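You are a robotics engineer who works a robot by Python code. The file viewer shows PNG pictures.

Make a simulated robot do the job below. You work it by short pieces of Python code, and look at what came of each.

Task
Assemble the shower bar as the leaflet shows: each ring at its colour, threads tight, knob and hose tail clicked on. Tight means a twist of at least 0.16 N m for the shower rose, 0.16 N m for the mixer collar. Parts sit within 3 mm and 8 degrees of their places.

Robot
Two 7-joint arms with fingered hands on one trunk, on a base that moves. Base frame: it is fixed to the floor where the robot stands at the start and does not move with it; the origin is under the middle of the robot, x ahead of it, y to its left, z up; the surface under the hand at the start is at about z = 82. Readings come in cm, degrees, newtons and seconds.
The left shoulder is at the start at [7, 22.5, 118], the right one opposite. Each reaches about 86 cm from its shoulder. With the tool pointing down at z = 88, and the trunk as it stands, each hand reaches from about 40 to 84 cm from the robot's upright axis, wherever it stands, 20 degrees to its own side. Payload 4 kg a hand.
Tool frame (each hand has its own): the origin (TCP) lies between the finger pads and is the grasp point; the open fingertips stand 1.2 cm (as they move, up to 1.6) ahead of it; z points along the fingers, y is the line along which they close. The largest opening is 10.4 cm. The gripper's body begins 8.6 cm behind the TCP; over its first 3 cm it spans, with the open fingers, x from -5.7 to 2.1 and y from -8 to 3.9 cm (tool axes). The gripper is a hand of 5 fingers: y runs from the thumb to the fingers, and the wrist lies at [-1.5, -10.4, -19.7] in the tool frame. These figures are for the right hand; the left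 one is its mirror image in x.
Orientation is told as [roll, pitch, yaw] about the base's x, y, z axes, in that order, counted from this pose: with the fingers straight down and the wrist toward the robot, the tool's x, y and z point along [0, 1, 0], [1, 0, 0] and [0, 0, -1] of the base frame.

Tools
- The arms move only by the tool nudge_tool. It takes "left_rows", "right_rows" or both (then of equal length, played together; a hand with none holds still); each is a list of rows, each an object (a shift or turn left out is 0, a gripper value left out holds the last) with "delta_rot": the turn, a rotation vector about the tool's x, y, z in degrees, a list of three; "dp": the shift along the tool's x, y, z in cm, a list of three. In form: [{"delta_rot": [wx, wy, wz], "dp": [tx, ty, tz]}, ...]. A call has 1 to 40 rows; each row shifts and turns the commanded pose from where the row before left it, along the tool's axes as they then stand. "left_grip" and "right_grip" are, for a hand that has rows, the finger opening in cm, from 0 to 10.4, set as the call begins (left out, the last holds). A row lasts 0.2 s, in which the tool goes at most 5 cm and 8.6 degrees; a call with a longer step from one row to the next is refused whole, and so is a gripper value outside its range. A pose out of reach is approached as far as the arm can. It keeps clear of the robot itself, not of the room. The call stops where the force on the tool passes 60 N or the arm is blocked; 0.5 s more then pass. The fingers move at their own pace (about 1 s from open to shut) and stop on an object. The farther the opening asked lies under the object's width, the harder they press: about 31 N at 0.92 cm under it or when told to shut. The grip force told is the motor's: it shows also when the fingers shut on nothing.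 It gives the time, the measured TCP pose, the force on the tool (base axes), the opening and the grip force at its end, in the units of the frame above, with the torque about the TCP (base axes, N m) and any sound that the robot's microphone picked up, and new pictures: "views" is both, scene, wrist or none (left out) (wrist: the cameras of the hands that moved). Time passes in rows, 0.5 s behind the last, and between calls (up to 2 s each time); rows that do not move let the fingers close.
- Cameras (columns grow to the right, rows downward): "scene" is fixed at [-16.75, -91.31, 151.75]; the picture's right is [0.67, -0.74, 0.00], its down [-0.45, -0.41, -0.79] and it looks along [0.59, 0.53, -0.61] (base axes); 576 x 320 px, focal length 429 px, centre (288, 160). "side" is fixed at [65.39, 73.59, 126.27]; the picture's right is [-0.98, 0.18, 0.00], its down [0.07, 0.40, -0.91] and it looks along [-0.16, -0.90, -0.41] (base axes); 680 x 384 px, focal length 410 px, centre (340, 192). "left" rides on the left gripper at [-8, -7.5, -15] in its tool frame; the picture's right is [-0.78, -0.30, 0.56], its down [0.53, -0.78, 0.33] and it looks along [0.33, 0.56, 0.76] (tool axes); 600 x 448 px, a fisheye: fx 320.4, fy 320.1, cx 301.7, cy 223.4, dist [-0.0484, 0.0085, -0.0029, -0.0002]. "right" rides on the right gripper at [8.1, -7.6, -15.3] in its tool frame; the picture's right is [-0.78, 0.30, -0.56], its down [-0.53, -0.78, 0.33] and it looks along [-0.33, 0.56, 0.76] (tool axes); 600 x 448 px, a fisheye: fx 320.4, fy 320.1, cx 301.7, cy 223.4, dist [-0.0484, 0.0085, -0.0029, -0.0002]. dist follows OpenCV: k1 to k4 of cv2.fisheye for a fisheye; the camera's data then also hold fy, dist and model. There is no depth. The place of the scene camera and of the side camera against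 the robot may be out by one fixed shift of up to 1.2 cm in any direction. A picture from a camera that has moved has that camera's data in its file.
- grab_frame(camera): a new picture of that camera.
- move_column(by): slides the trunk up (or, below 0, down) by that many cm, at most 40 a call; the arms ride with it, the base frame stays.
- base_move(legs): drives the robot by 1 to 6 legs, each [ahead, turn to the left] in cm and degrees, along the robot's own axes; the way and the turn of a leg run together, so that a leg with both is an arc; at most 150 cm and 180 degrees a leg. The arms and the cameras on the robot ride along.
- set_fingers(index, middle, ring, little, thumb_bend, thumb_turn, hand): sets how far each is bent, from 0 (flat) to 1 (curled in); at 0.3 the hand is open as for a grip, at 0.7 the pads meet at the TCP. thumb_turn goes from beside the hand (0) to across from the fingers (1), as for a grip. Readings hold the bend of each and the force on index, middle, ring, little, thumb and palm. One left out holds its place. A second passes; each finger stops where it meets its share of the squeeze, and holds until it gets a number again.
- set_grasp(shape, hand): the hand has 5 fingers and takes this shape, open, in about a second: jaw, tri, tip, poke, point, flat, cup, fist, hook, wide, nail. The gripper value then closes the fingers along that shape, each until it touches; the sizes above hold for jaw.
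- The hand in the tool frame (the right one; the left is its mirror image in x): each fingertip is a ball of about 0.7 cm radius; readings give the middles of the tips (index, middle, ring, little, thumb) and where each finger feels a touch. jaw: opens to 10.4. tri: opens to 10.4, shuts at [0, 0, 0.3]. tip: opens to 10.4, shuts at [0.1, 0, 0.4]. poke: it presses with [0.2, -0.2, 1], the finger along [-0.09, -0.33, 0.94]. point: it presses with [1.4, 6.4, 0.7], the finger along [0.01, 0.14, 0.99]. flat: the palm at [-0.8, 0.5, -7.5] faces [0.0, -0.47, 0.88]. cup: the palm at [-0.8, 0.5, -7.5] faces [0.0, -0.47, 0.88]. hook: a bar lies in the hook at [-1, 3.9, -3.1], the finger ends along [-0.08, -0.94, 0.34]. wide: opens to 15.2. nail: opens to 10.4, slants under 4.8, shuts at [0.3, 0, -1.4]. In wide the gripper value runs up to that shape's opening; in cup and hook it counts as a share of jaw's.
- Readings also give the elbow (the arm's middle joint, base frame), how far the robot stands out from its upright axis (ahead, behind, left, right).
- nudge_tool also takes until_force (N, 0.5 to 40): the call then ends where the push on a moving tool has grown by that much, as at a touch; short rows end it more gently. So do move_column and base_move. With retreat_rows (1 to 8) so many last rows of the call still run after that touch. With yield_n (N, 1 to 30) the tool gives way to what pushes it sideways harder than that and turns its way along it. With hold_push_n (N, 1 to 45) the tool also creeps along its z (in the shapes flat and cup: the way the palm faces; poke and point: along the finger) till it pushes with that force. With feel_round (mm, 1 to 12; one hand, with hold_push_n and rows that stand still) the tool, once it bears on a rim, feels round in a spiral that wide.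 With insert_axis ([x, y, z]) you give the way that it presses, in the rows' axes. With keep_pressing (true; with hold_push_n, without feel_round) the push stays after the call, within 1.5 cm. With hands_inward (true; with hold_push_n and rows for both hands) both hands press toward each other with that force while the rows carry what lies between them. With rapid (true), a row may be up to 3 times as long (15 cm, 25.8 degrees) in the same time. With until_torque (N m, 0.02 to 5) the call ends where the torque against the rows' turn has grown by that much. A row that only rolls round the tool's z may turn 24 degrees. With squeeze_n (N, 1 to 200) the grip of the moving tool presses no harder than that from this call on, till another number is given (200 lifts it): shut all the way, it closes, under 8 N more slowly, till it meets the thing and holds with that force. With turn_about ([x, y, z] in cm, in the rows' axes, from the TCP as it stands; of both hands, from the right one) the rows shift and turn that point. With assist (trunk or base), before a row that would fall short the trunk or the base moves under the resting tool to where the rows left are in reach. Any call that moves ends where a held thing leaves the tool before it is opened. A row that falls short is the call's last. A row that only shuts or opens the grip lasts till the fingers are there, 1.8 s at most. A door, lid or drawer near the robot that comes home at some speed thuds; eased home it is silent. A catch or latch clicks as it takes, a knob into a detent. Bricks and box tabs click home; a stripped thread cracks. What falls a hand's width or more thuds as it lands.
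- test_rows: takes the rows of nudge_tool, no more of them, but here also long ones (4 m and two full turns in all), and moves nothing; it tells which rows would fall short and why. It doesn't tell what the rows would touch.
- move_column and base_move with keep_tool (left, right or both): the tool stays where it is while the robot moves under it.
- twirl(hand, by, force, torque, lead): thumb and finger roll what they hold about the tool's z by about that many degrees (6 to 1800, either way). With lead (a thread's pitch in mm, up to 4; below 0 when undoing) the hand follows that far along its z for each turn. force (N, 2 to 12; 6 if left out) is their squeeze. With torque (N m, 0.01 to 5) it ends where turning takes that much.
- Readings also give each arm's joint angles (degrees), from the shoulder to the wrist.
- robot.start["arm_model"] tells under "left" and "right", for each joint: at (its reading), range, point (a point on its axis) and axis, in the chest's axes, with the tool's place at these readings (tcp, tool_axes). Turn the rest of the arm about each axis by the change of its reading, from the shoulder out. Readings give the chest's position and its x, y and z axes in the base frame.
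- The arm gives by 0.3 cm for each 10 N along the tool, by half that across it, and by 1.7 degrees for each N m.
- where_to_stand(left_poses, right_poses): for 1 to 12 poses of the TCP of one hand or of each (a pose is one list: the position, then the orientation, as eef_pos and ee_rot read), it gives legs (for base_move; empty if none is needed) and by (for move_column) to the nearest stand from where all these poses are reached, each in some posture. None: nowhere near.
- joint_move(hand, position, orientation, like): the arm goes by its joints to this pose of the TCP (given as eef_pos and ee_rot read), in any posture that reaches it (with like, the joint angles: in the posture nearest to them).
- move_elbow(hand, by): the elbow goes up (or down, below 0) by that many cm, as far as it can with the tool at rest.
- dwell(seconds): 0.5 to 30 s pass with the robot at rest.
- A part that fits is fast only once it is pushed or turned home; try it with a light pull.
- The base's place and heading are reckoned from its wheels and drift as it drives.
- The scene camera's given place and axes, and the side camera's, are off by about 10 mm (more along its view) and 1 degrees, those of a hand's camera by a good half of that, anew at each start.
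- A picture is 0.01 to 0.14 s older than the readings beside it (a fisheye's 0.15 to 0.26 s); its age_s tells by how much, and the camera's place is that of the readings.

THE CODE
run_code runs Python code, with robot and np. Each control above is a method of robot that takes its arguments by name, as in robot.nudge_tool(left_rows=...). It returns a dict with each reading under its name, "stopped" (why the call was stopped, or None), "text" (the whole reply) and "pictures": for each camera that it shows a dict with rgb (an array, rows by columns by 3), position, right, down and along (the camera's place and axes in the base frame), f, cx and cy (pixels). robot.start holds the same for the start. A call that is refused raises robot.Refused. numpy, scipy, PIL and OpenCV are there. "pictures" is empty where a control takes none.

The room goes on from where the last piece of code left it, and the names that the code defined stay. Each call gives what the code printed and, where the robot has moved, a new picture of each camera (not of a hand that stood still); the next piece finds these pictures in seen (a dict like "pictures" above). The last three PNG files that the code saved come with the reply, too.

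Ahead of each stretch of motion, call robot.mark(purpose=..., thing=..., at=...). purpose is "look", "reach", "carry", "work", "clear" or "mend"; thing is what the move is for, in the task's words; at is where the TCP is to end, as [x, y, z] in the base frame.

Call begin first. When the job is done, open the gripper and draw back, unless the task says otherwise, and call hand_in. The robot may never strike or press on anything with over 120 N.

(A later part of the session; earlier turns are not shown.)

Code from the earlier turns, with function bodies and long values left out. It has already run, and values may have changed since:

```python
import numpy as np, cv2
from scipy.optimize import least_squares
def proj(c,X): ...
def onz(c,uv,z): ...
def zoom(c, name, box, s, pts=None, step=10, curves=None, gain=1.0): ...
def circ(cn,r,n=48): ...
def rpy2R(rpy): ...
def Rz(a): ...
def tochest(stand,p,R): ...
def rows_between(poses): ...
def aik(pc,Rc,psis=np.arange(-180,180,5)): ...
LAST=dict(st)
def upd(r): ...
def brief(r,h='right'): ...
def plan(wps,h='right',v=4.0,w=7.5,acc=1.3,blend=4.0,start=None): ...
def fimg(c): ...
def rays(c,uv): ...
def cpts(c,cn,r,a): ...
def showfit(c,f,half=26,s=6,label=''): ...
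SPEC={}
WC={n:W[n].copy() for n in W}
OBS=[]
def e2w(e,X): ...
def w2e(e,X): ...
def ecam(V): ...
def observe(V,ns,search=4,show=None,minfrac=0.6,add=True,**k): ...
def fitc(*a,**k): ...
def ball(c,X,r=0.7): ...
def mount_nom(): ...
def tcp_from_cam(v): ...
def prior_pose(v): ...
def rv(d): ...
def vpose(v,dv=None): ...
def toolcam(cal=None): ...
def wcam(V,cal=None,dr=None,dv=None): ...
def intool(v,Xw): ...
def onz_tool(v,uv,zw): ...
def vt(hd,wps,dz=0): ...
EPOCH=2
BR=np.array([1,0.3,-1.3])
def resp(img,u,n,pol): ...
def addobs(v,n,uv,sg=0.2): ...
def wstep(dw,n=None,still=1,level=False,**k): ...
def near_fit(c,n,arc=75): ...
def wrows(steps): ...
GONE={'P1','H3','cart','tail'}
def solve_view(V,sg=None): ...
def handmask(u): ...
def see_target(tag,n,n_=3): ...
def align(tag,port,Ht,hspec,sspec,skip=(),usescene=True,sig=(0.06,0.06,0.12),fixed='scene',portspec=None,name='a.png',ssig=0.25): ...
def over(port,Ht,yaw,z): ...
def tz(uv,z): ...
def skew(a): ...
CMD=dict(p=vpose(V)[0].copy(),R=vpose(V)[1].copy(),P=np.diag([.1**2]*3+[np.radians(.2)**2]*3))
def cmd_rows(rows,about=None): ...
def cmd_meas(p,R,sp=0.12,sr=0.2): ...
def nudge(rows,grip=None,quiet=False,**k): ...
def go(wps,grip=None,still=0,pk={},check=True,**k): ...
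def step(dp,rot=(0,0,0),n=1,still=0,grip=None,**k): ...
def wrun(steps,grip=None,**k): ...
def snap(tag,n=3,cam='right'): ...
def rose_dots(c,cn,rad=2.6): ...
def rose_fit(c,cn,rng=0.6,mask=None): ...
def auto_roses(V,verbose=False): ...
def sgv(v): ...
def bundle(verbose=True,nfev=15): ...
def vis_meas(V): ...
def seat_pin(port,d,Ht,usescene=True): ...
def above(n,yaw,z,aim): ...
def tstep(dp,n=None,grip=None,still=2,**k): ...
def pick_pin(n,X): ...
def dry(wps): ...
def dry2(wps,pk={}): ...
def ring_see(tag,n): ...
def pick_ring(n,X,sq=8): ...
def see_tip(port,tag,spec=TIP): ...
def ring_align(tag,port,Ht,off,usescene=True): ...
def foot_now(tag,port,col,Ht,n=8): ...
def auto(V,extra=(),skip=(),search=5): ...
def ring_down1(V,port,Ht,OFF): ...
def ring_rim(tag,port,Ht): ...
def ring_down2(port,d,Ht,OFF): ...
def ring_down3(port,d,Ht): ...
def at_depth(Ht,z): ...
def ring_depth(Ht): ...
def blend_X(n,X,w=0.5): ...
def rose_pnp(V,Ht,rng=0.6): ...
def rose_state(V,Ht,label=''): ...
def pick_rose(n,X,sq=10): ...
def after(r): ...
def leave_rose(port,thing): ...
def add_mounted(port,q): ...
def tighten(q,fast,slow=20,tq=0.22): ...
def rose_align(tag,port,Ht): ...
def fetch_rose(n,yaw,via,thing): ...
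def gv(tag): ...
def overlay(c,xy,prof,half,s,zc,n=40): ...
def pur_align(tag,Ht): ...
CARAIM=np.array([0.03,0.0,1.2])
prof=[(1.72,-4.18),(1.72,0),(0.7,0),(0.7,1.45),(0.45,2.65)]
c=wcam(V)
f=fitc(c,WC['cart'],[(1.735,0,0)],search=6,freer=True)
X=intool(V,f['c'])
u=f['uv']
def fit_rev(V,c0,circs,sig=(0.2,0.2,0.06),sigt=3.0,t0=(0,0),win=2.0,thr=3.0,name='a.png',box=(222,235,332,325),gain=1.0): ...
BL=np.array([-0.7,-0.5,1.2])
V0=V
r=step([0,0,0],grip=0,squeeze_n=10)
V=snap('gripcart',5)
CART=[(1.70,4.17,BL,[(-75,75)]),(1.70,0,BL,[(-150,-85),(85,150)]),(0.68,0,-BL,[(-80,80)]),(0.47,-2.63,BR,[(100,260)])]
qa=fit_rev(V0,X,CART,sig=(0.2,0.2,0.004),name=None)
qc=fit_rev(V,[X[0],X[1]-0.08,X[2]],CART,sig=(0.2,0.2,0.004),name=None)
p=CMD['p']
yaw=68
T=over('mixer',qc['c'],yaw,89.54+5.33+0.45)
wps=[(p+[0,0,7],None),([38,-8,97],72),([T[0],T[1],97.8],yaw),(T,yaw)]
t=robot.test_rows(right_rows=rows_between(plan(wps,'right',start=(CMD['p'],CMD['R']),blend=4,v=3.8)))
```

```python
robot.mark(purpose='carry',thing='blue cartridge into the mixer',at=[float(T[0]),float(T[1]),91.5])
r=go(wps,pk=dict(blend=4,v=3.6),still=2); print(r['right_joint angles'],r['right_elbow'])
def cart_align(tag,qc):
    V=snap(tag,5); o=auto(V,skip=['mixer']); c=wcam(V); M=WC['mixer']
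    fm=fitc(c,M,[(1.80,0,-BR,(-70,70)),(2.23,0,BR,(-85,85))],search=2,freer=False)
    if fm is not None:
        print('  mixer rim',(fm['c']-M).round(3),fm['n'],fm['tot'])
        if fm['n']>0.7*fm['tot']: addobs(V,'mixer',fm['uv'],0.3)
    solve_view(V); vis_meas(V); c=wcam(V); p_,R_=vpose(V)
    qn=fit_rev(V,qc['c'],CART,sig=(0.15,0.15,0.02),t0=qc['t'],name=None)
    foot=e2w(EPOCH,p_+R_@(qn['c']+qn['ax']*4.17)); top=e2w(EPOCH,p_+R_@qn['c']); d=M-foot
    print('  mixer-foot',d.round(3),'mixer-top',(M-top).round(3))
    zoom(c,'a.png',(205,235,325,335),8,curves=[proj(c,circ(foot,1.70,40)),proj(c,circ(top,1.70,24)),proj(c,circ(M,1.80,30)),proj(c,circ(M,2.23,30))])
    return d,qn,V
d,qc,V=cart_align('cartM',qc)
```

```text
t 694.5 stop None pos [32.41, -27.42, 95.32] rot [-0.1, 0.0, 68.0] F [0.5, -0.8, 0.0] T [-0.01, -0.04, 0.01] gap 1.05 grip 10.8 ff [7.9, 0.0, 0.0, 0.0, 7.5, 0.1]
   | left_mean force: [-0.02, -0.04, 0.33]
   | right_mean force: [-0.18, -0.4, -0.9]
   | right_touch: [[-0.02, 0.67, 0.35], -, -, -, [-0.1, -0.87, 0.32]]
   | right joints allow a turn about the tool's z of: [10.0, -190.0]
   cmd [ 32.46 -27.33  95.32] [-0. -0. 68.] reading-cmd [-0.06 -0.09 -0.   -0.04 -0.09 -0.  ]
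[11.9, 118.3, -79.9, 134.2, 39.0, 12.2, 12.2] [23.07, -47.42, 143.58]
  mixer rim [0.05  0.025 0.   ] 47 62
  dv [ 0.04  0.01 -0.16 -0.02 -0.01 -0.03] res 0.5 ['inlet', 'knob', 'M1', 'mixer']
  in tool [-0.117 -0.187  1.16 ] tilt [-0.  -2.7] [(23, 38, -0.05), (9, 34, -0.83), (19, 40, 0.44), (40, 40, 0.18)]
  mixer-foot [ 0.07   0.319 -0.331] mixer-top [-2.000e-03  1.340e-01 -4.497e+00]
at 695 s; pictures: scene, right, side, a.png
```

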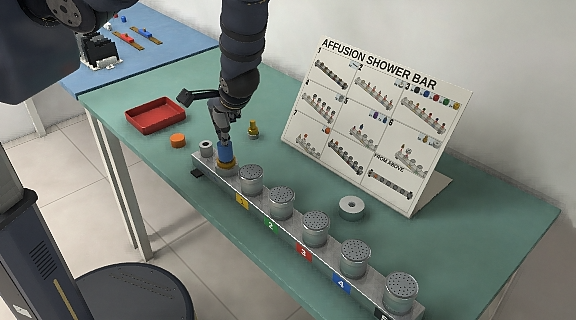

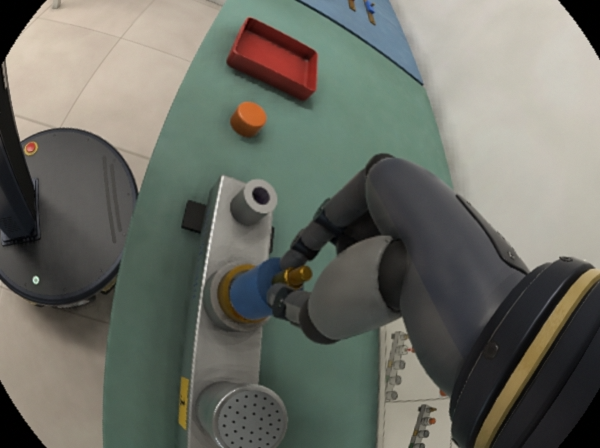

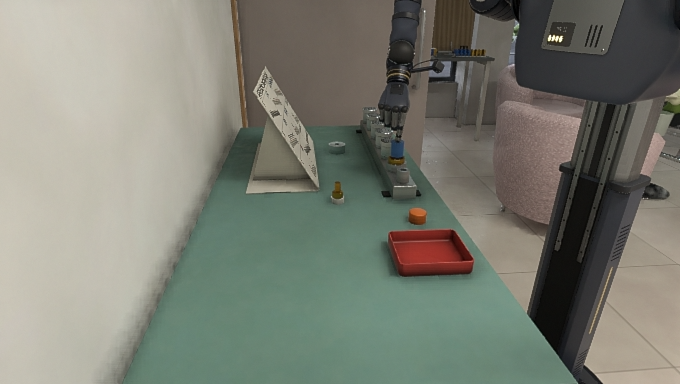

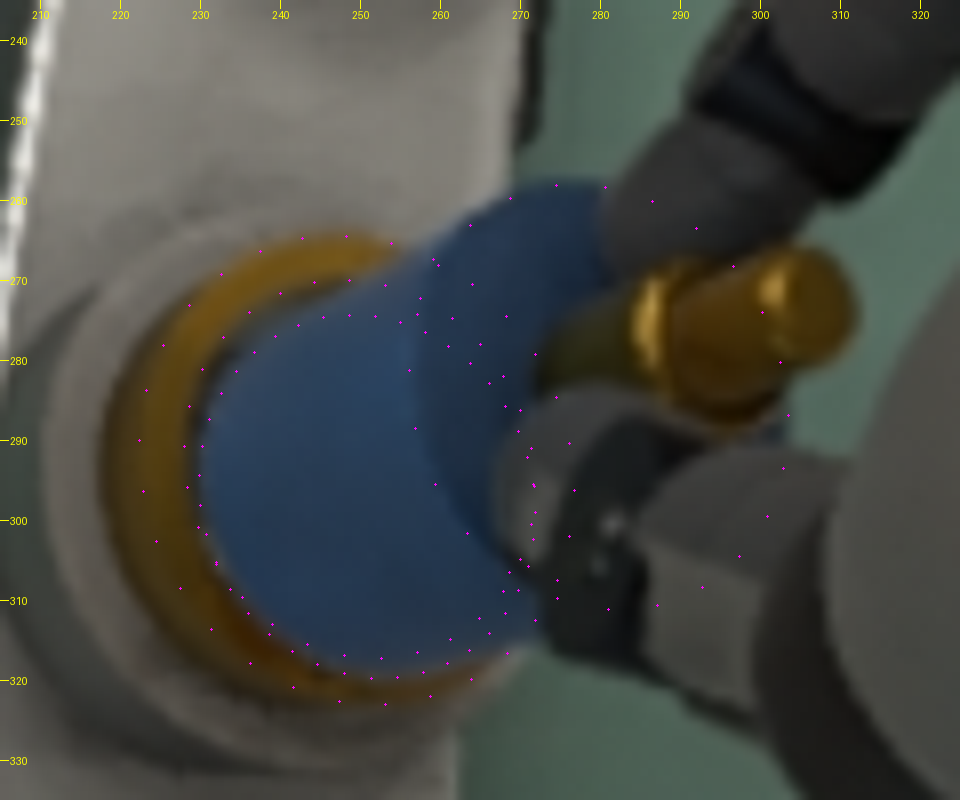

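```python
def right_up(qc,d,L,dz=0.0,bias=(0,0),k=0.9):
    p_,R_=CMD['p'],CMD['R']; ax=rv([-(qc['t'][1]-bias[1]),qc['t'][0]-bias[0],0])@np.array([0,0,1.]); dn=R_.T@np.array([0,0,-1.])
    w=np.degrees(np.cross(ax,dn)); ft=qc['c']+qc['ax']*L; dp=R_.T@np.array([d[0]*k,d[1]*k,dz]); print('  rot',w.round(2),'dp',dp.round(2))
    rows=[dict(dp=[float(v)/2 for v in dp],delta_rot=[float(w[0])/2,float(w[1])/2,0])]*2+[dict(dp=[0,0,0])]*2
    t=robot.test_rows(right_rows=rows)['text']; assert t.startswith('every'),t[:200]
    return nudge(rows,turn_about=[float(v) for v in ft])
r=right_up(qc,d,4.17,dz=-0.05,bias=(-0.2,0.2))
d,qc,V=cart_align('cartM2',qc)
```

```text
rot [-2.86 -0.19  0.  ] dp [0.05 0.29 0.05]
t 695.4 stop None pos [32.44, -27.46, 95.37] rot [-0.5, -2.7, 68.1] F [-0.5, 0.6, -0.7] T [0.0, 0.06, 0.01] gap 1.03 grip 10.2 ff [8.0, 0.0, 0.0, 0.0, 7.8, 0.0]
   | left_mean force: [0.09, -0.19, 0.39]
   | right_mean force: [-0.14, 0.01, -0.55]
   | right_touch: [[0.06, 0.6, 0.4], -, -, -, [-0.1, -0.83, 0.28]]
   | right joints allow a turn about the tool's z of: [10.0, -180.0]
   cmd [ 32.41 -27.3   95.28] [-0.2 -2.9 68. ] reading-cmd [ 0.03 -0.17  0.1  -0.28 -0.22  0.08]
  mixer rim [-0.063 -0.021  0.   ] 61 62
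  dv [ 0.07  0.03 -0.04 -0.02 -0.01 -0.  ] res 0.3 ['inlet', 'knob', 'M1', 'mixer']
  in tool [-0.146 -0.182  1.159] tilt [-0.3 -2.8] [(28, 38, -0.23), (7, 34, -0.8), (19, 40, 0.2), (39, 40, 0.12)]
  mixer-foot [-0.111  0.099 -0.441] mixer-top [-0.058  0.075 -4.611]
at 695 s; pictures: scene, side, a.png
```

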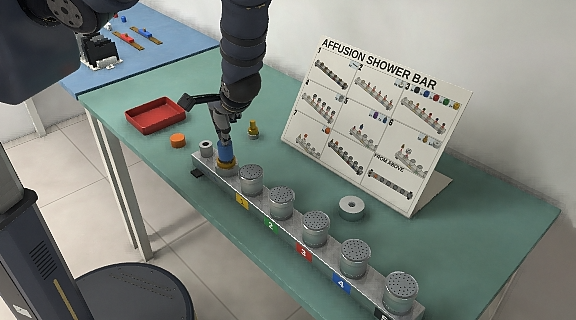

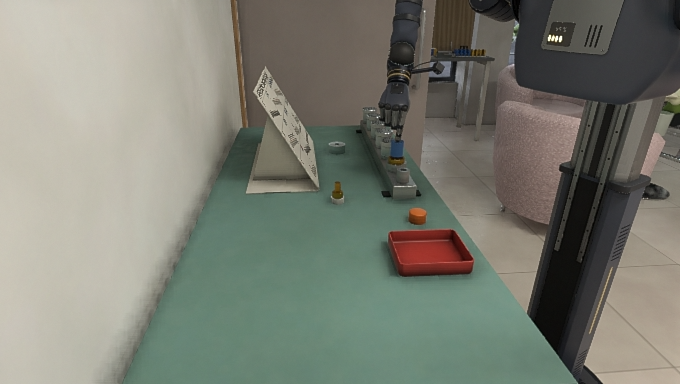

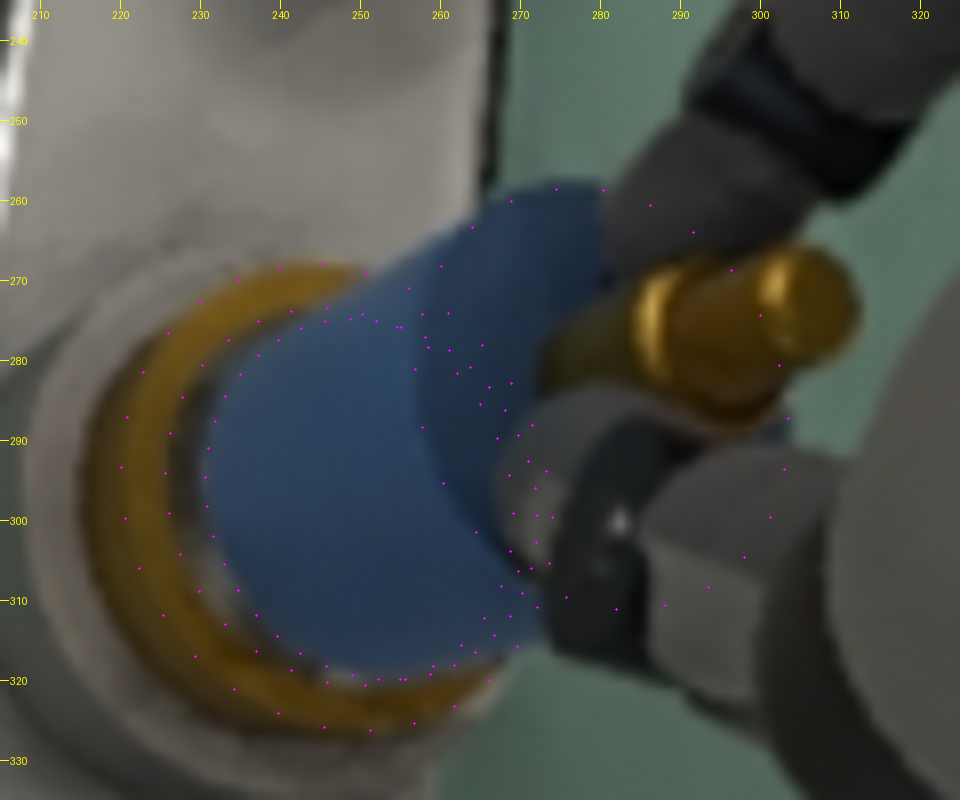

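```python
r=wrun([[-0.08,0.09,-0.2],[0,0,0],[0,0,0]])
d,qc,V=cart_align('cartM3',qc)
```

```text
t 696.1 stop None pos [32.43, -27.2, 95.19] rot [-0.5, -2.7, 68.1] F [0.1, -0.1, -0.2] T [0.01, -0.01, 0.02] gap 1.02 grip 9.9 ff [8.0, 0.1, 0.0, 0.1, 7.8, 0.1]
   | left_mean force: [-0.07, 0.53, 0.14]
   | right_mean force: [0.49, 0.1, -0.54]
   | right_touch: [[0.03, 0.63, 0.31], -, -, -, [-0.05, -0.8, 0.26]]
   | right joints allow a turn about the tool's z of: [10.0, -180.0]
   cmd [ 32.35 -27.22  95.1 ] [-0.2 -2.9 68. ] reading-cmd [ 0.09  0.02  0.1  -0.25 -0.2   0.07]
  mixer rim [0.016 0.013 0.   ] 54 62
  dv [ 0.   -0.01 -0.06  0.01 -0.01 -0.04] res 0.5 ['inlet', 'knob', 'M1', 'mixer']
  in tool [-0.115 -0.172  1.163] tilt [ 1.1 -2.7] [(27, 38, -0.04), (8, 34, -0.41), (20, 40, 0.69), (40, 40, 0.11)]
  mixer-foot [ 0.086 -0.075 -0.205] mixer-top [ 0.044 -0.057 -4.375]
at 696 s; pictures: scene, side, a.png
```

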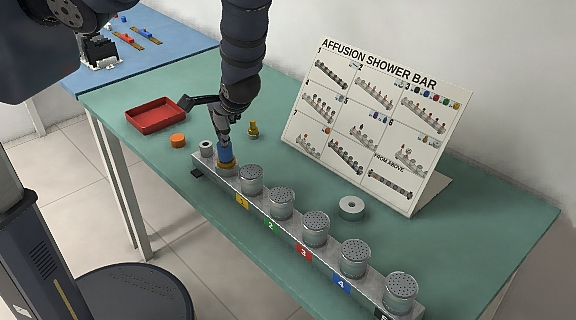

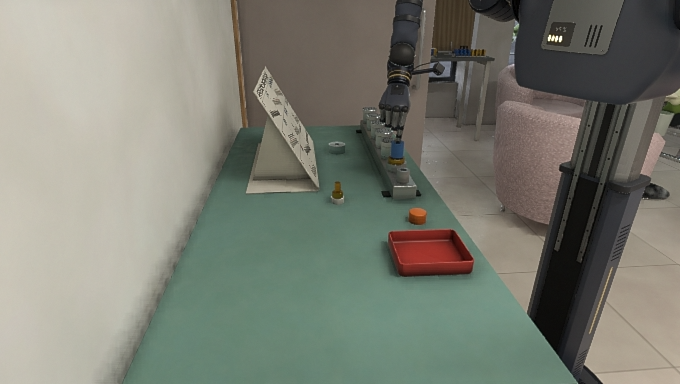

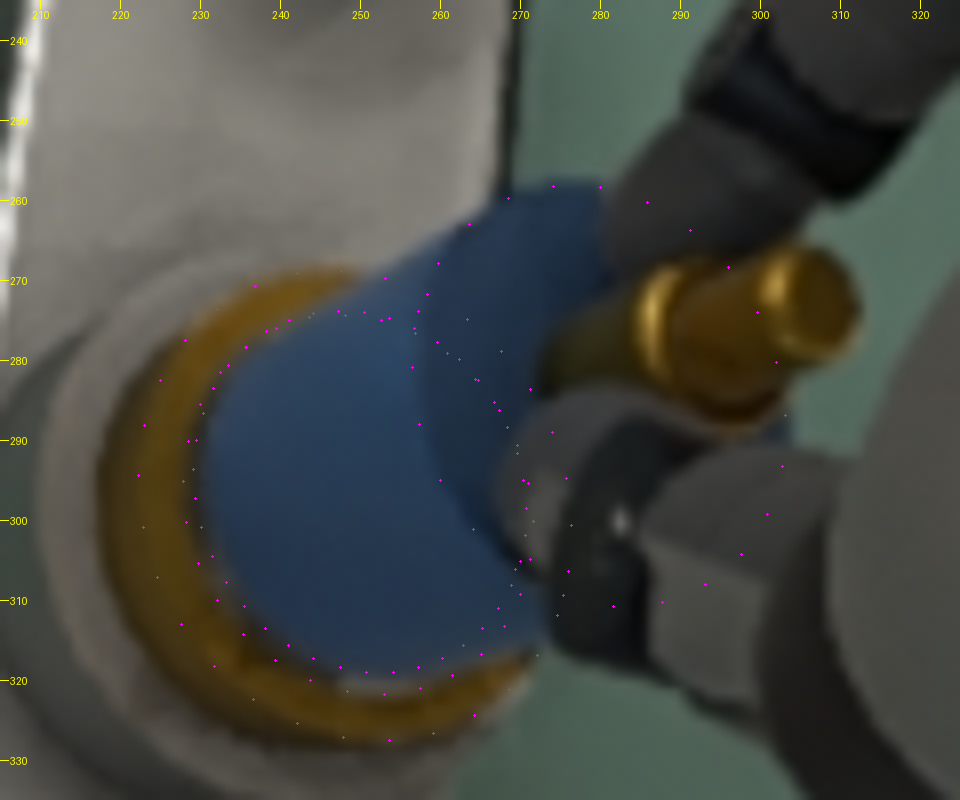

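```python
qc['c']=np.array([-0.13,-0.18,1.16]); qc['t']=np.array([0,-2.8])
r=wrun([[0.01,-0.01,-0.1]]+[[0,0,-0.1]]*4+[[0,0,-0.25]]*10+[[0,0,-0.12]]*10,until_force=3.0)
r=upd(robot.dwell(seconds=0.5)); brief(r)
V=snap('cartM4',5); o=auto(V,skip=['mixer']); solve_view(V); c=wcam(V); M=WC['mixer']; p_,R_=vpose(V); top=e2w(EPOCH,p_+R_@qc['c']); print(top-M)
zoom(c,'a.png',(215,225,335,335),8,curves=[proj(c,circ(top,1.70,24)),proj(c,circ(M,2.23,30))])
```

```text
t 701.3 stop stopped in row 23 (right hand): the force on the tool changed by as much as was asked; the commanded pose now lies on the row's line, as far along as the tool got pos [32.19, -27.06, 91.55] rot [-0.5, -2.7, 68.1] F [1.4, -0.4, 0.2] T [-0.01, -0.01, 0.0] gap 1.07 grip 10.2 ff [8.3, 0.0, 0.0, 0.1, 8.5, 0.0]
   | right_touch: [[-0.02, 0.49, 0.27], -, -, -, [-0.07, -0.85, 0.3]]
   | right joints allow a turn about the tool's z of: [10.0, -180.0]
   | stopped in row 23 (right hand): the force on the tool changed by as much as was asked; the commanded pose now lies on the row's line, as far along as the tool got
   cmd [ 32.35 -27.22  91.55] [-0.3 -2.8 68. ] reading-cmd [-0.17  0.17  0.   -0.23 -0.18  0.06]
t 701.8 stop None pos [32.19, -27.06, 91.55] rot [-0.5, -2.7, 68.1] F [0.4, 0.3, 0.9] T [0.02, 0.04, 0.0] gap 1.07 grip 10.0 ff [8.3, 0.0, 0.0, 0.0, 8.4, 0.0]
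   | left_mean force: [-0.05, 0.32, -0.1]
   | right_mean force: [0.64, -0.33, 0.48]
   | right_touch: [[-0.03, 0.46, 0.37], -, -, -, [-0.1, -0.79, 0.3]]
  dv [ 0.04  0.04 -0.08 -0.02  0.    0.02] res 0.4 ['inlet', 'knob', 'M1']
[-0.09551521  0.14024407  0.74322622]
at 702 s; pictures: scene, right, side, a.png
```

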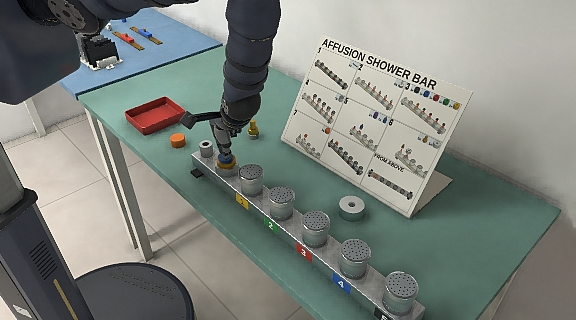

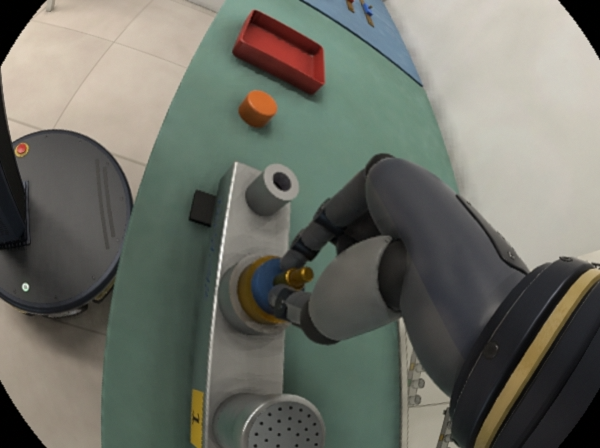

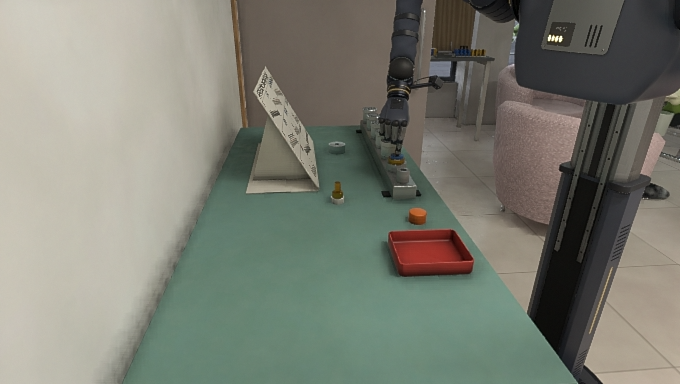

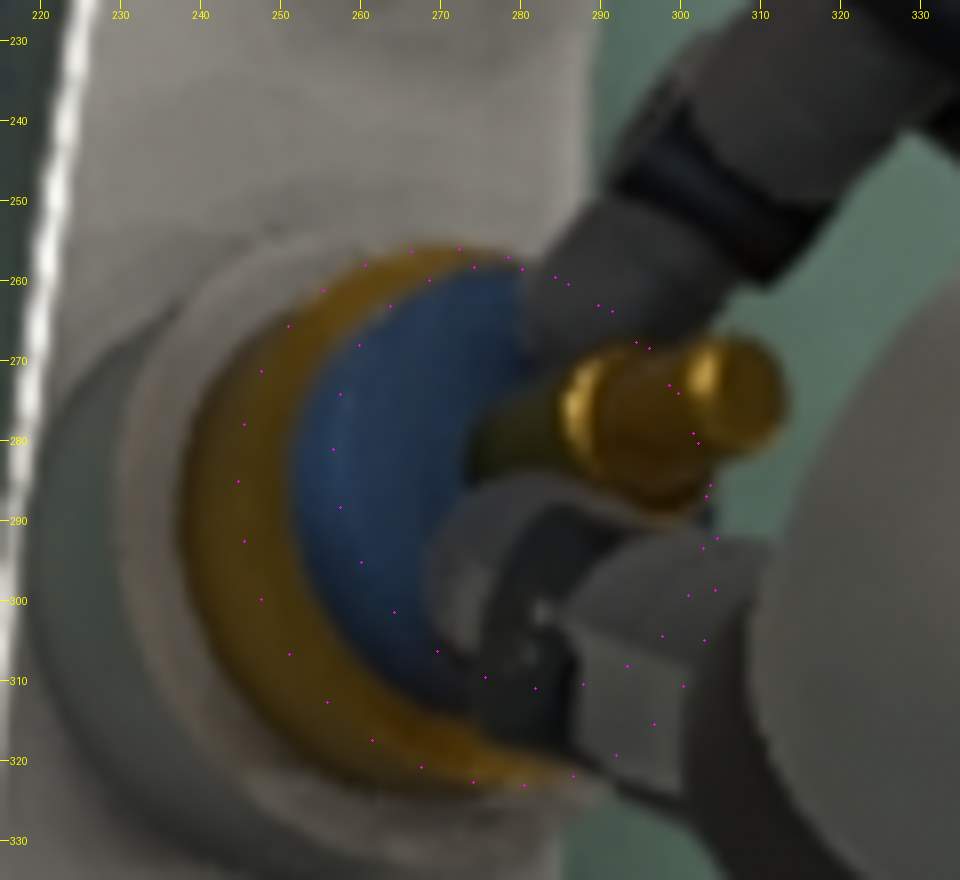

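```python
p=CMD['p']; robot.mark(purpose='clear',thing='blue cartridge in the mixer',at=[float(p[0]),float(p[1]),95.0])
r=step([0,0,0],grip=4.1,still=1)
V=snap('cartrel',5); o=auto(V,skip=['mixer']); solve_view(V); c=wcam(V); M=WC['mixer']
top=M+[0,0,0.76]
zoom(c,'a.png',(215,225,335,335),8,curves=[proj(c,circ(top+[0,0,z],r_,24)) for r_,z in prof[1:]]+[proj(c,circ(M,2.23,30))],gain=1.5)
```

```text
t 703.4 stop None pos [32.18, -27.05, 91.54] rot [-0.5, -2.7, 68.1] F [0.1, 0.6, 0.4] T [-0.01, 0.01, 0.0] gap 4.19 grip 0.0 ff [0.0, 0.1, 0.1, 0.0, 0.1, 0.0]
   | left_mean force: [0.09, -0.19, -0.07]
   | right_mean force: [0.31, -0.09, 0.29]
   | right joints allow a turn about the tool's z of: [10.0, -180.0]
  dv [ 0.04  0.04 -0.08 -0.01  0.    0.02] res 0.4 ['inlet', 'knob', 'M1']
at 703 s; pictures: scene, right, side, a.png
```

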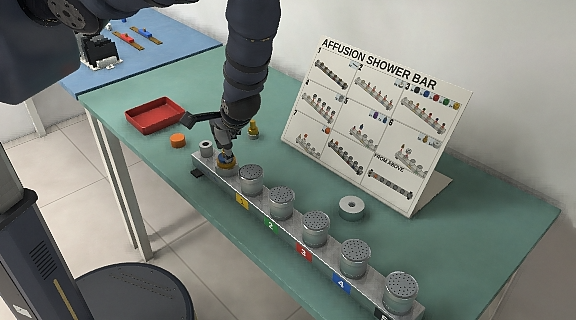

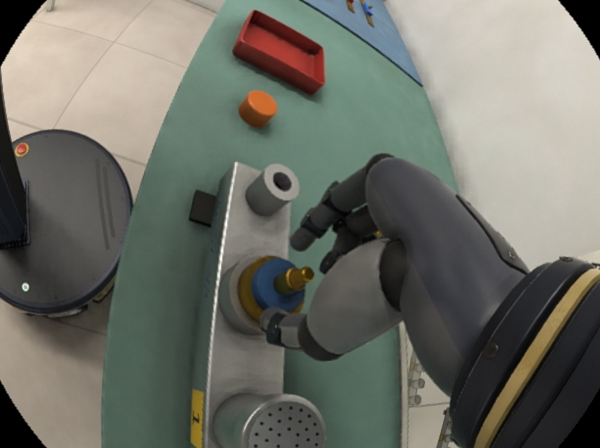

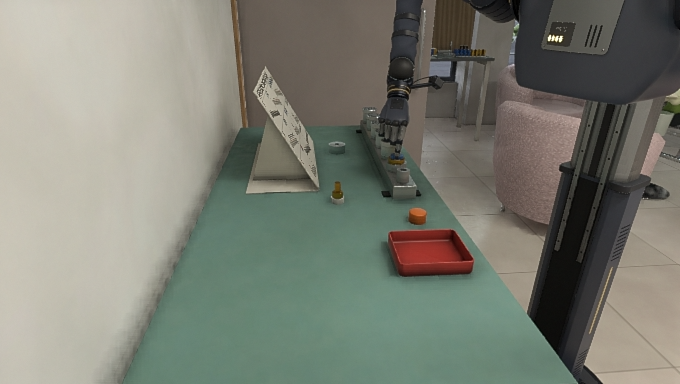

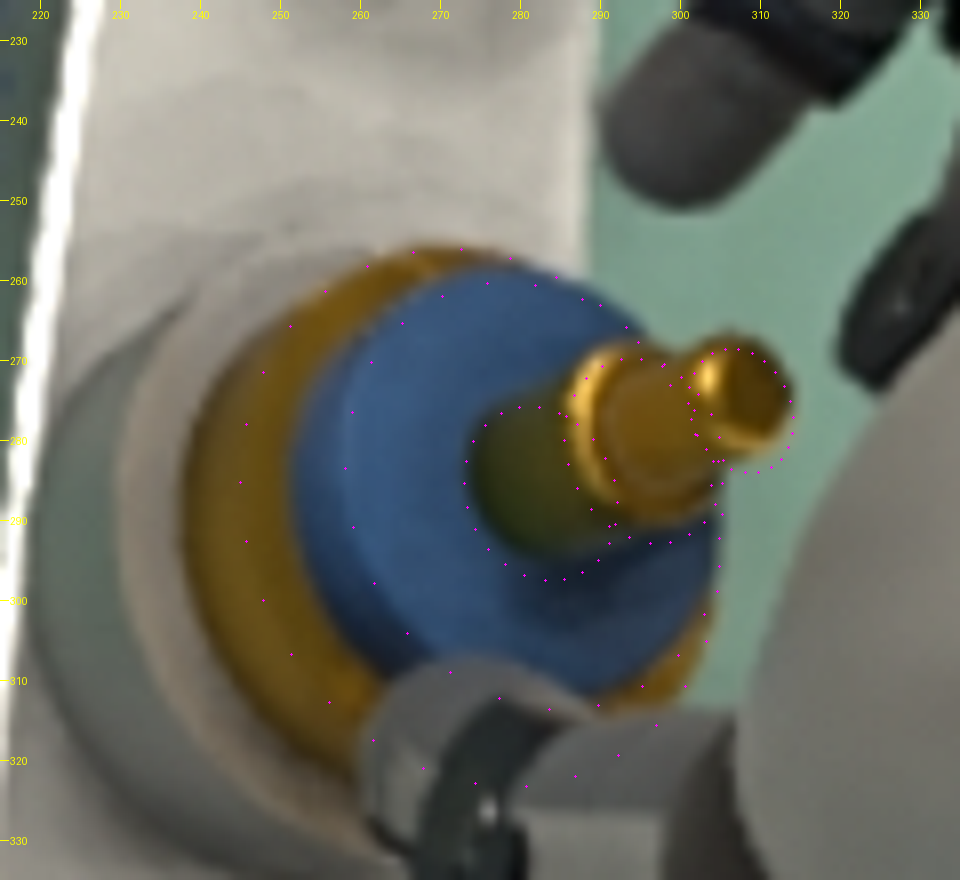

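```python
TAIM=np.array([0.03,-0.08,-2.64]); yaw=58; p=CMD['p']
T=above('tail',yaw,88.6,TAIM)
robot.mark(purpose='reach',thing='hose tail',at=[float(T[0]),float(T[1]),84.75])
r=go([(np.r_[p[:2],97],[0,0,68]),([T[0],T[1],94],yaw),(T,yaw)],pk=dict(blend=2.6,v=4,w=8),still=2); print(r['right_joint angles'],r['right_elbow'])
SPEC.pop('mixer',None)
V,X,f=see_target('hovtail','tail',5); vis_meas(V); c=wcam(V)
tprof=[(0.69,0),(0.69,-2.44),(1.37,-2.5),(1.37,-3.8),(1.6,-3.9),(1.6,-5.27)]
u=f['uv']; zoom(c,'a.png',(int(u[0]-70),int(u[1]-35),int(u[0]+30),int(u[1]+45)),9,curves=[proj(c,circ(WC['tail']+[0,0,z],r_,30)) for r_,z in tprof])
```

```text
t 706.3 stop None pos [50.58, -17.91, 88.45] rot [-0.1, 0.1, 58.2] F [-0.7, 0.2, -0.3] T [-0.02, 0.0, -0.02] gap 4.19 grip 0.0 ff [0.1, 0.0, 0.0, 0.1, 0.1, 0.0]
   | left_mean force: [-0.21, 0.02, -0.06]
   | right_mean force: [0.16, 0.1, -0.22]
   | right joints allow a turn about the tool's z of: [0.0, -40.0]
   cmd [ 50.48 -17.91  88.53] [-0.  0. 58.] reading-cmd [ 0.11 -0.   -0.15 -0.14 -0.03  0.2 ]
[-66.5, 108.5, 16.1, 111.1, 32.7, -3.7, 45.8] [35.6, -43.78, 132.43]
  dv [ 0.12  0.13  0.05  0.   -0.   -0.  ] res 0.2 ['tail']
   tail in tool [ 0.143 -0.282  1.177] r [0.615]
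at 706 s; pictures: scene, right, side, a.png
```

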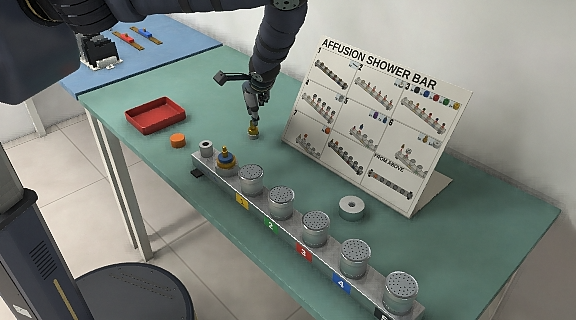

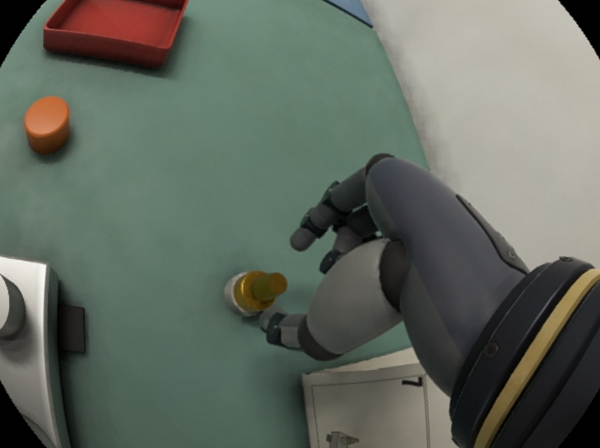

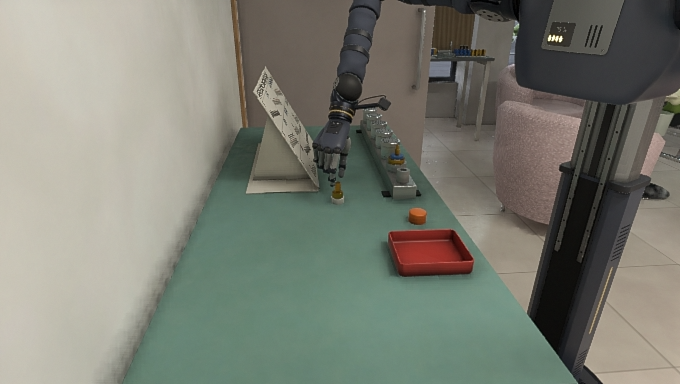

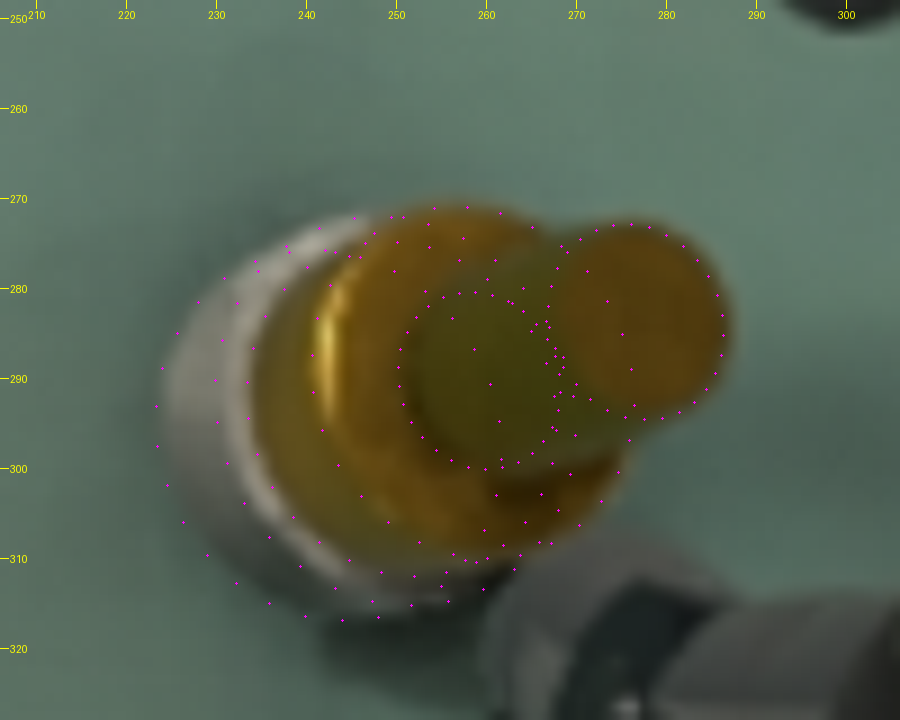

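```python
TAIL=[(0.70,0,BR,[(90,270)]),(1.39,2.55,BR,[(-135,-88),(88,125)]),(1.39,3.8,BR,[(-80,80)])]
OBS[:]=[o for o in OBS if o[0] is not V]; V['dv']=np.zeros(6)
X0=intool(V,WC['tail']); print(X0)
qt=fit_rev(V,X0,TAIL,sig=(0.3,0.3,0.004),sigt=0.5,box=(207,248,307,328))
print([(j['range']) for j in robot.start['arm_model']['right']['joints']] if 'joints' in robot.start['arm_model']['right'] else robot.start['arm_model']['right'].keys())
p=CMD['p']; I=w2e(EPOCH,WC['inlet']); Cc=w2e(EPOCH,WC['collar'])
for y2 in (72,82,92):
    print(y2,dry([(np.r_[p[:2],84.7],58),(np.r_[p[:2],92],58),([I[0],I[1],95],y2),([I[0],I[1],90.2],y2),([I[0],I[1],96],y2),([43,-32,97],50),([Cc[0],Cc[1],95],10),([Cc[0],Cc[1],84.5],10)]))
```

```text
[ 0.10656136 -0.10321776  1.13129658]
  in tool [ 0.146 -0.279  1.132] tilt [-0.7  0.6] [(45, 45, 0.08), (22, 22, 0.25), (30, 40, 0.1)]
dict_keys(['at', 'range', 'point', 'axis', 'slides', 'tcp', 'tool_axes'])
72  row 1 (row 1: joint 1 at its end (1 is at the shoulder); short by 3.7 cm and 0.0 degrees; another posture of the arm reac
82  row 1 (row 1: joint 1 at its end (1 is at the shoulder); short by 3.7 cm and 0.0 degrees; another posture of the arm reac
92  row 1 (row 1: joint 1 at its end (1 is at the shoulder); short by 3.7 cm and 0.0 degrees; another posture of the arm reac
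at 706 s; pictures: scene, side, a.png
```

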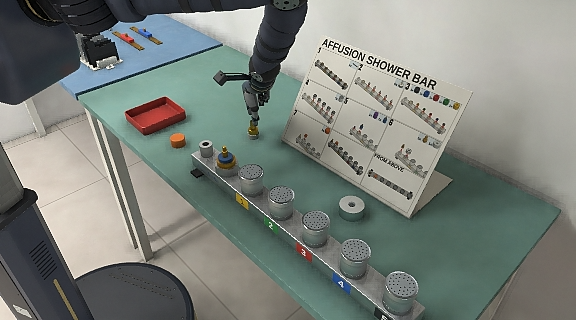

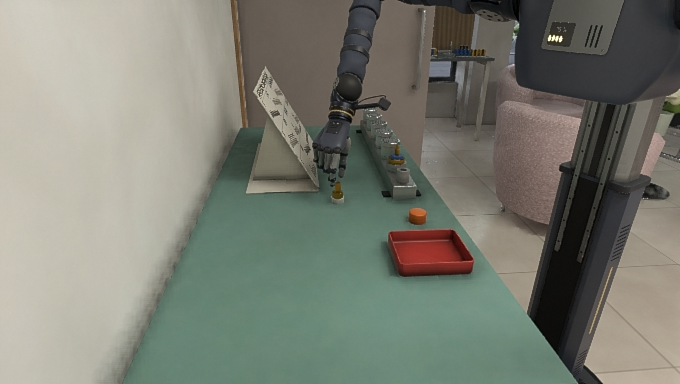

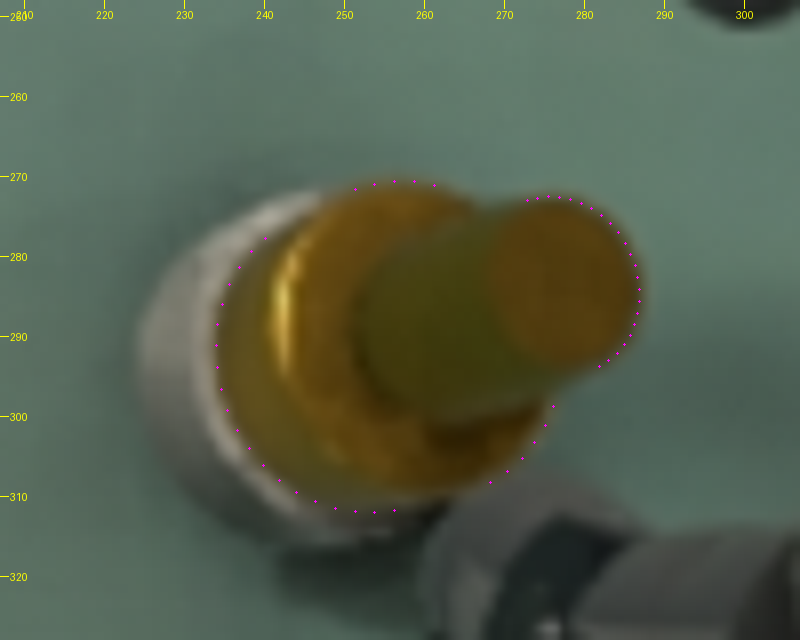

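```python
am=robot.start['arm_model']['right']; print(am['range'])
for y1 in (40,50,66,74,82,90,100):
    print(y1,dry([(np.r_[p[:2],84.7],y1)])[:70],'|',dry([(p,y1),(np.r_[p[:2],84.7],y1)])[:70])
print(robot.test_rows(right_rows=[dict(dp=[0,0,3.8])])['text'])
```

```text
[[-66.0, 170.0], [-23.0, 147.0], [-147.0, 147.0], [2.0, 144.0], [-164.0, 164.0], [-115.0, 115.0], [-172.0, 172.0]]
40  row 1 (row 1: joint 1 at its end (1 is at the shoulder); short by 2.3 |  row 2 (row 2: joint 1 at its end (1 is at the shoulder); short by 2.6
50  row 1 (row 1: joint 1 at its end (1 is at the shoulder); short by 3.7 |  row 2 (row 2: joint 1 at its end (1 is at the shoulder); short by 3.5
66  row 1 (row 1: joint 1 at its end (1 is at the shoulder); short by 3.7 |  row 2 (row 2: joint 1 at its end (1 is at the shoulder); short by 2.5
74  row 1 (row 1: joint 1 at its end (1 is at the shoulder); short by 3.7 |  row 2 (row 2: joint 1 at its end (1 is at the shoulder); short by 2.7
82  row 1 (row 1: joint 1 at its end (1 is at the shoulder); short by 3.6 |  row 2 (row 2: joint 1 at its end (1 is at the shoulder); short by 2.9
90  row 1 (row 1: joint 1 at its end (1 is at the shoulder); short by 2.4 |  row 2 (row 2: joint 1 at its end (1 is at the shoulder); short by 3.5
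100  row 1 (row 1: joint 1 at its end (1 is at the shoulder); short by 2.5 |  row 2 (row 2: joint 1 at its end (1 is at the shoulder); short by 3.9
right hand would fall short: row 1 (row 1: joint 1 at its end (1 is at the shoulder); short by 3.6 cm and 0.0 degrees; another posture of the arm reaches the last pose; with assist the robot looks for a place from which the rows are in reach)
right fingertips at the last pose, as now bent (base frame): [[52.0, -15.5, 84.3], [51.0, -18.6, 89.4], [52.2, -19.8, 90.3], [53.1, -20.5, 90.9], [49.1, -20.3, 84.5]]
at 706 s; pictures: scene, side
```

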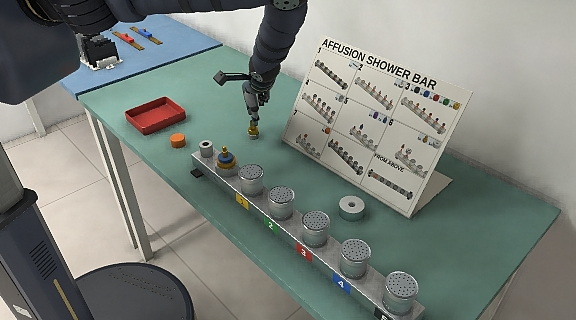

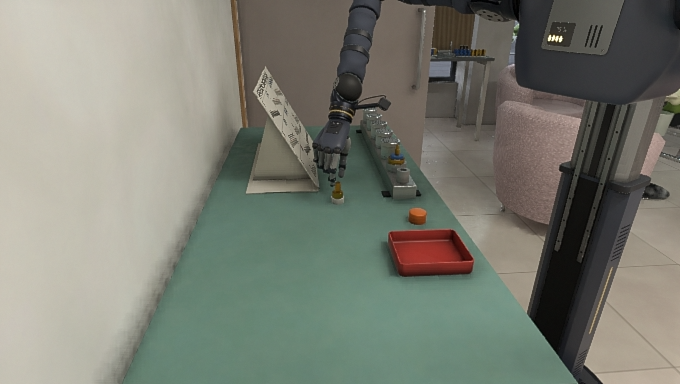

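```python
st=(0,0,np.degrees(np.arctan2(LAST['chest axes'][0][1],LAST['chest axes'][0][0])),LAST['chest position'][2]); print(st)
def table(p,yaw,st=st):
    Q,M,El=aik(*tochest(st,p,rpy2R([0,0,yaw])))
    for i,ps in enumerate(np.arange(-180,180,5)):
        e=Rz(st[2])@El[i]+[0,0,st[3]]
        for b in range(4):
            if M[b,i]>-8 and e[2]>118 and b%2==0: print(ps,b,Q[b,i].round(0),round(M[b,i]),e.round(1))
table(p,58); print(); table(np.r_[p[:2],84.75],58)
```

```text
(0, 0, np.float64(20.712958938516934), 129.95)
-180 2 [-66. 146. -14. 111. -72. -37. 178.] -6 [ 45.  -27.2 139.3]
-175 2 [-65. 142. -12. 111. -73. -33. 176.] -4 [ 44.3 -29.3 139.2]
-170 2 [-64. 138.  -9. 111. -74. -29. 173.] -1 [ 43.6 -31.4 139. ]
-165 2 [-63. 134.  -7. 111. -74. -25. 171.] 1 [ 42.8 -33.4 138.6]
-160 2 [-62. 130.  -4. 111. -74. -21. 168.] 4 [ 41.8 -35.3 138. ]
-155 2 [-62. 126.  -2. 111. -73. -17. 164.] 4 [ 40.8 -37.1 137.3]
-150 2 [-62. 122.   1. 111. -71. -13. 159.] 4 [ 39.8 -38.8 136.5]
-145 2 [-62. 118.   5. 111. -65.  -9. 151.] 4 [ 38.6 -40.4 135.5]
-140 2 [-63. 114.   9. 111. -50.  -5. 133.] 3 [ 37.5 -41.9 134.4]
-135 2 [-65. 110.  13. 111.  -2.  -3.  82.] 1 [ 36.2 -43.3 133.1]
-130 2 [-69. 106.  20. 111.  49.  -5.  28.] -3 [ 35.  -44.4 131.8]
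-125 0 [ 104.   77. -151.  111.   65.   -9.    9.] -4 [ 33.7 -45.5 130.3]
-120 0 [  92.   80. -136.  111.   71.  -13.    1.] 11 [ 32.4 -46.3 128.8]
-115 0 [  69.   83. -110.  111.   73.  -17.   -4.] 33 [ 31.1 -47.  127.1]
-110 0 [ 37.  83. -75. 111.  74. -21.  -8.] 33 [ 29.8 -47.5 125.4]
-105 0 [ 12.  81. -48. 111.  74. -25. -11.] 33 [ 28.5 -47.9 123.7]
-100 0 [ -1.  78. -31. 111.  74. -29. -14.] 33 [ 27.2 -48.  121.9]
-95 0 [ -9.  74. -21. 111.  73. -33. -16.] 33 [ 26.  -47.9 120.1]
-90 0 [-13.  70. -14. 111.  72. -37. -18.] 33 [ 24.8 -47.7 118.2]
90 0 [  69.  -20.  110.  111.  -36. -101. -138.] 3 [ 38.5   0.8 118.2]
95 0 [  73.  -19.  115.  111.  -39.  -98. -141.] 4 [ 39.7   0.4 120.1]
100 0 [  77.  -17.  119.  111.  -42.  -95. -144.] 6 [ 40.7  -0.2 121.9]
105 0 [  81.  -15.  123.  111.  -45.  -92. -147.] 8 [ 41.7  -1.  123.7]
110 0 [  84.  -13.  127.  111.  -48.  -89. -150.] 10 [ 42.7  -1.9 125.4]
115 0 [  87.  -10.  130.  111.  -50.  -86. -153.] 13 [ 43.5  -3.  127.1]
120 0 [  90.   -7.  134.  111.  -53.  -83. -156.] 13 [ 44.3  -4.3 128.8]
125 0 [  93.   -5.  137.  111.  -55.  -79. -158.] 10 [ 44.9  -5.7 130.3]
130 0 [  96.   -2.  140.  111.  -57.  -76. -161.] 7 [ 45.5  -7.3 131.8]
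135 0 [  98.    2.  143.  111.  -59.  -72. -163.] 4 [ 45.9  -8.9 133.1]
140 0 [ 101.    5.  146.  111.  -61.  -69. -165.] 1 [ 46.3 -10.7 134.4]
145 0 [ 103.    8.  149.  111.  -63.  -65. -168.] -2 [ 46.5 -12.6 135.5]
150 0 [ 105.   12.  151.  111.  -64.  -61. -170.] -4 [ 46.6 -14.6 136.5]
155 0 [ 107.   15.  154.  111.  -66.  -57. -172.] -7 [ 46.7 -16.6 137.3]
170 2 [ -68.  154.  -19.  111.  -70.  -45. -178.] -7 [ 46.  -22.9 139. ]
175 2 [ -67.  150.  -16.  111.  -71.  -41. -180.] -8 [ 45.5 -25.1 139.2]

-180 2 [-74. 145. -10. 106. -70. -38. 175.] -8 [ 45.8 -27.4 135.5]
-175 2 [-73. 141.  -7. 106. -71. -34. 173.] -7 [ 45.2 -29.5 135.5]
-170 2 [-73. 137.  -4. 106. -72. -30. 171.] -7 [ 44.5 -31.4 135.2]
-165 2 [-72. 133.  -1. 106. -72. -26. 168.] -6 [ 43.6 -33.4 134.9]
-160 2 [-72. 129.   2. 106. -73. -22. 165.] -6 [ 42.7 -35.2 134.4]
-155 2 [-73. 125.   6. 106. -72. -18. 161.] -7 [ 41.7 -37.  133.7]
-150 2 [-74. 121.  10. 106. -70. -14. 157.] -8 [ 40.6 -38.6 133. ]
-135 0 [  98.   70. -153.  106.  -28.   -4.  106.] -6 [ 37.  -42.8 129.9]
-130 0 [  92.   73. -144.  106.   28.   -4.   46.] 3 [ 35.7 -43.9 128.7]
-125 0 [  82.   76. -132.  106.   57.   -7.   15.] 15 [ 34.3 -44.9 127.3]
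-120 0 [  68.   78. -115.  106.   66.  -11.    2.] 32 [ 33.  -45.7 125.9]
-115 0 [ 49.  79. -93. 106.  70. -14.  -5.] 38 [ 31.6 -46.3 124.4]
-110 0 [ 29.  78. -71. 106.  72. -18. -10.] 38 [ 30.2 -46.8 122.9]
-105 0 [ 14.  76. -52. 106.  73. -22. -13.] 38 [ 28.8 -47.1 121.3]
-100 0 [  3.  74. -39. 106.  72. -26. -16.] 38 [ 27.5 -47.1 119.6]
100 0 [  73.  -16.  121.  106.  -38.  -92. -145.] 7 [ 40.5  -1.  119.6]
105 0 [  77.  -13.  125.  106.  -41.  -90. -148.] 10 [ 41.6  -1.8 121.3]
110 0 [  80.  -11.  129.  106.  -44.  -87. -151.] 12 [ 42.6  -2.8 122.9]
115 0 [  83.   -9.  133.  106.  -47.  -84. -154.] 14 [ 43.6  -3.9 124.4]
120 0 [  85.   -6.  136.  106.  -49.  -81. -157.] 11 [ 44.4  -5.1 125.9]
125 0 [  88.   -3.  139.  106.  -52.  -78. -159.] 8 [ 45.2  -6.5 127.3]
130 0 [  90.    0.  143.  106.  -54.  -74. -162.] 4 [ 45.8  -8.1 128.7]
135 0 [  93.    3.  146.  106.  -56.  -71. -164.] 1 [ 46.3  -9.7 129.9]
140 0 [  95.    6.  149.  106.  -58.  -68. -167.] -2 [ 46.7 -11.4 131. ]
145 0 [  97.   10.  152.  106.  -60.  -64. -169.] -5 [ 47.1 -13.3 132.1]
150 0 [  99.   13.  154.  106.  -62.  -60. -171.] -7 [ 47.2 -15.2 133. ]
at 706 s; pictures: none, as the robot has not moved
```

```python
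dp=(qt['c']-TAIM)*[0.9,0.9,0]; dp[2]=-0.1; print(dp)
rows=[dict(dp=[float(v) for v in dp])]+[dict(dp=[0,0,0])]*2
t=robot.test_rows(right_rows=rows)['text']; print(t[:200])
if t.startswith('every'):
    r=nudge(rows); print(r['right_joint angles'])
    V=snap('hovtail2',5); V['dv']=np.zeros(6); X0=intool(V,WC['tail']); print(X0)
    qt=fit_rev(V,np.r_[TAIM[:2],X0[2]],TAIL,sig=(0.3,0.3,0.004),sigt=0.5,box=(207,248,307,328))
```

```text
[ 0.10477958 -0.17885492 -0.1       ]
every row is in reach
right fingertips at the last pose, as now bent (base frame): [[51.8, -15.6, 88.2], [50.8, -18.7, 93.3], [52.1, -19.9, 94.2], [52.9, -20.6, 94.8], [48.9, -20.4, 88.4]]
t 706.9 stop None pos [50.49, -18.09, 88.54] rot [-0.1, 0.1, 58.2] F [0.6, 0.5, -0.2] T [0.01, 0.01, 0.0] gap 4.19 grip 0.0 ff [0.0, 0.1, 0.0, 0.0, 0.1, 0.0]
   | left_mean force: [-0.11, 0.07, 0.19]
   | right_mean force: [0.07, -0.16, -0.09]
   | right joints allow a turn about the tool's z of: [0.0, -40.0]
   cmd [ 50.33 -18.    88.62] [-0.  0. 58.] reading-cmd [ 0.18 -0.1  -0.11 -0.13 -0.03  0.18]
[-66.3, 108.1, 15.9, 111.4, 32.6, -3.9, 45.6]
[0.02787083 0.05390432 1.16707119]
  in tool [-0.005 -0.002  1.167] tilt [-0.3  0.4] [(45, 45, 0.1), (22, 22, 0.05), (30, 40, -0.01)]
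at 707 s; pictures: scene, side, a.png
```

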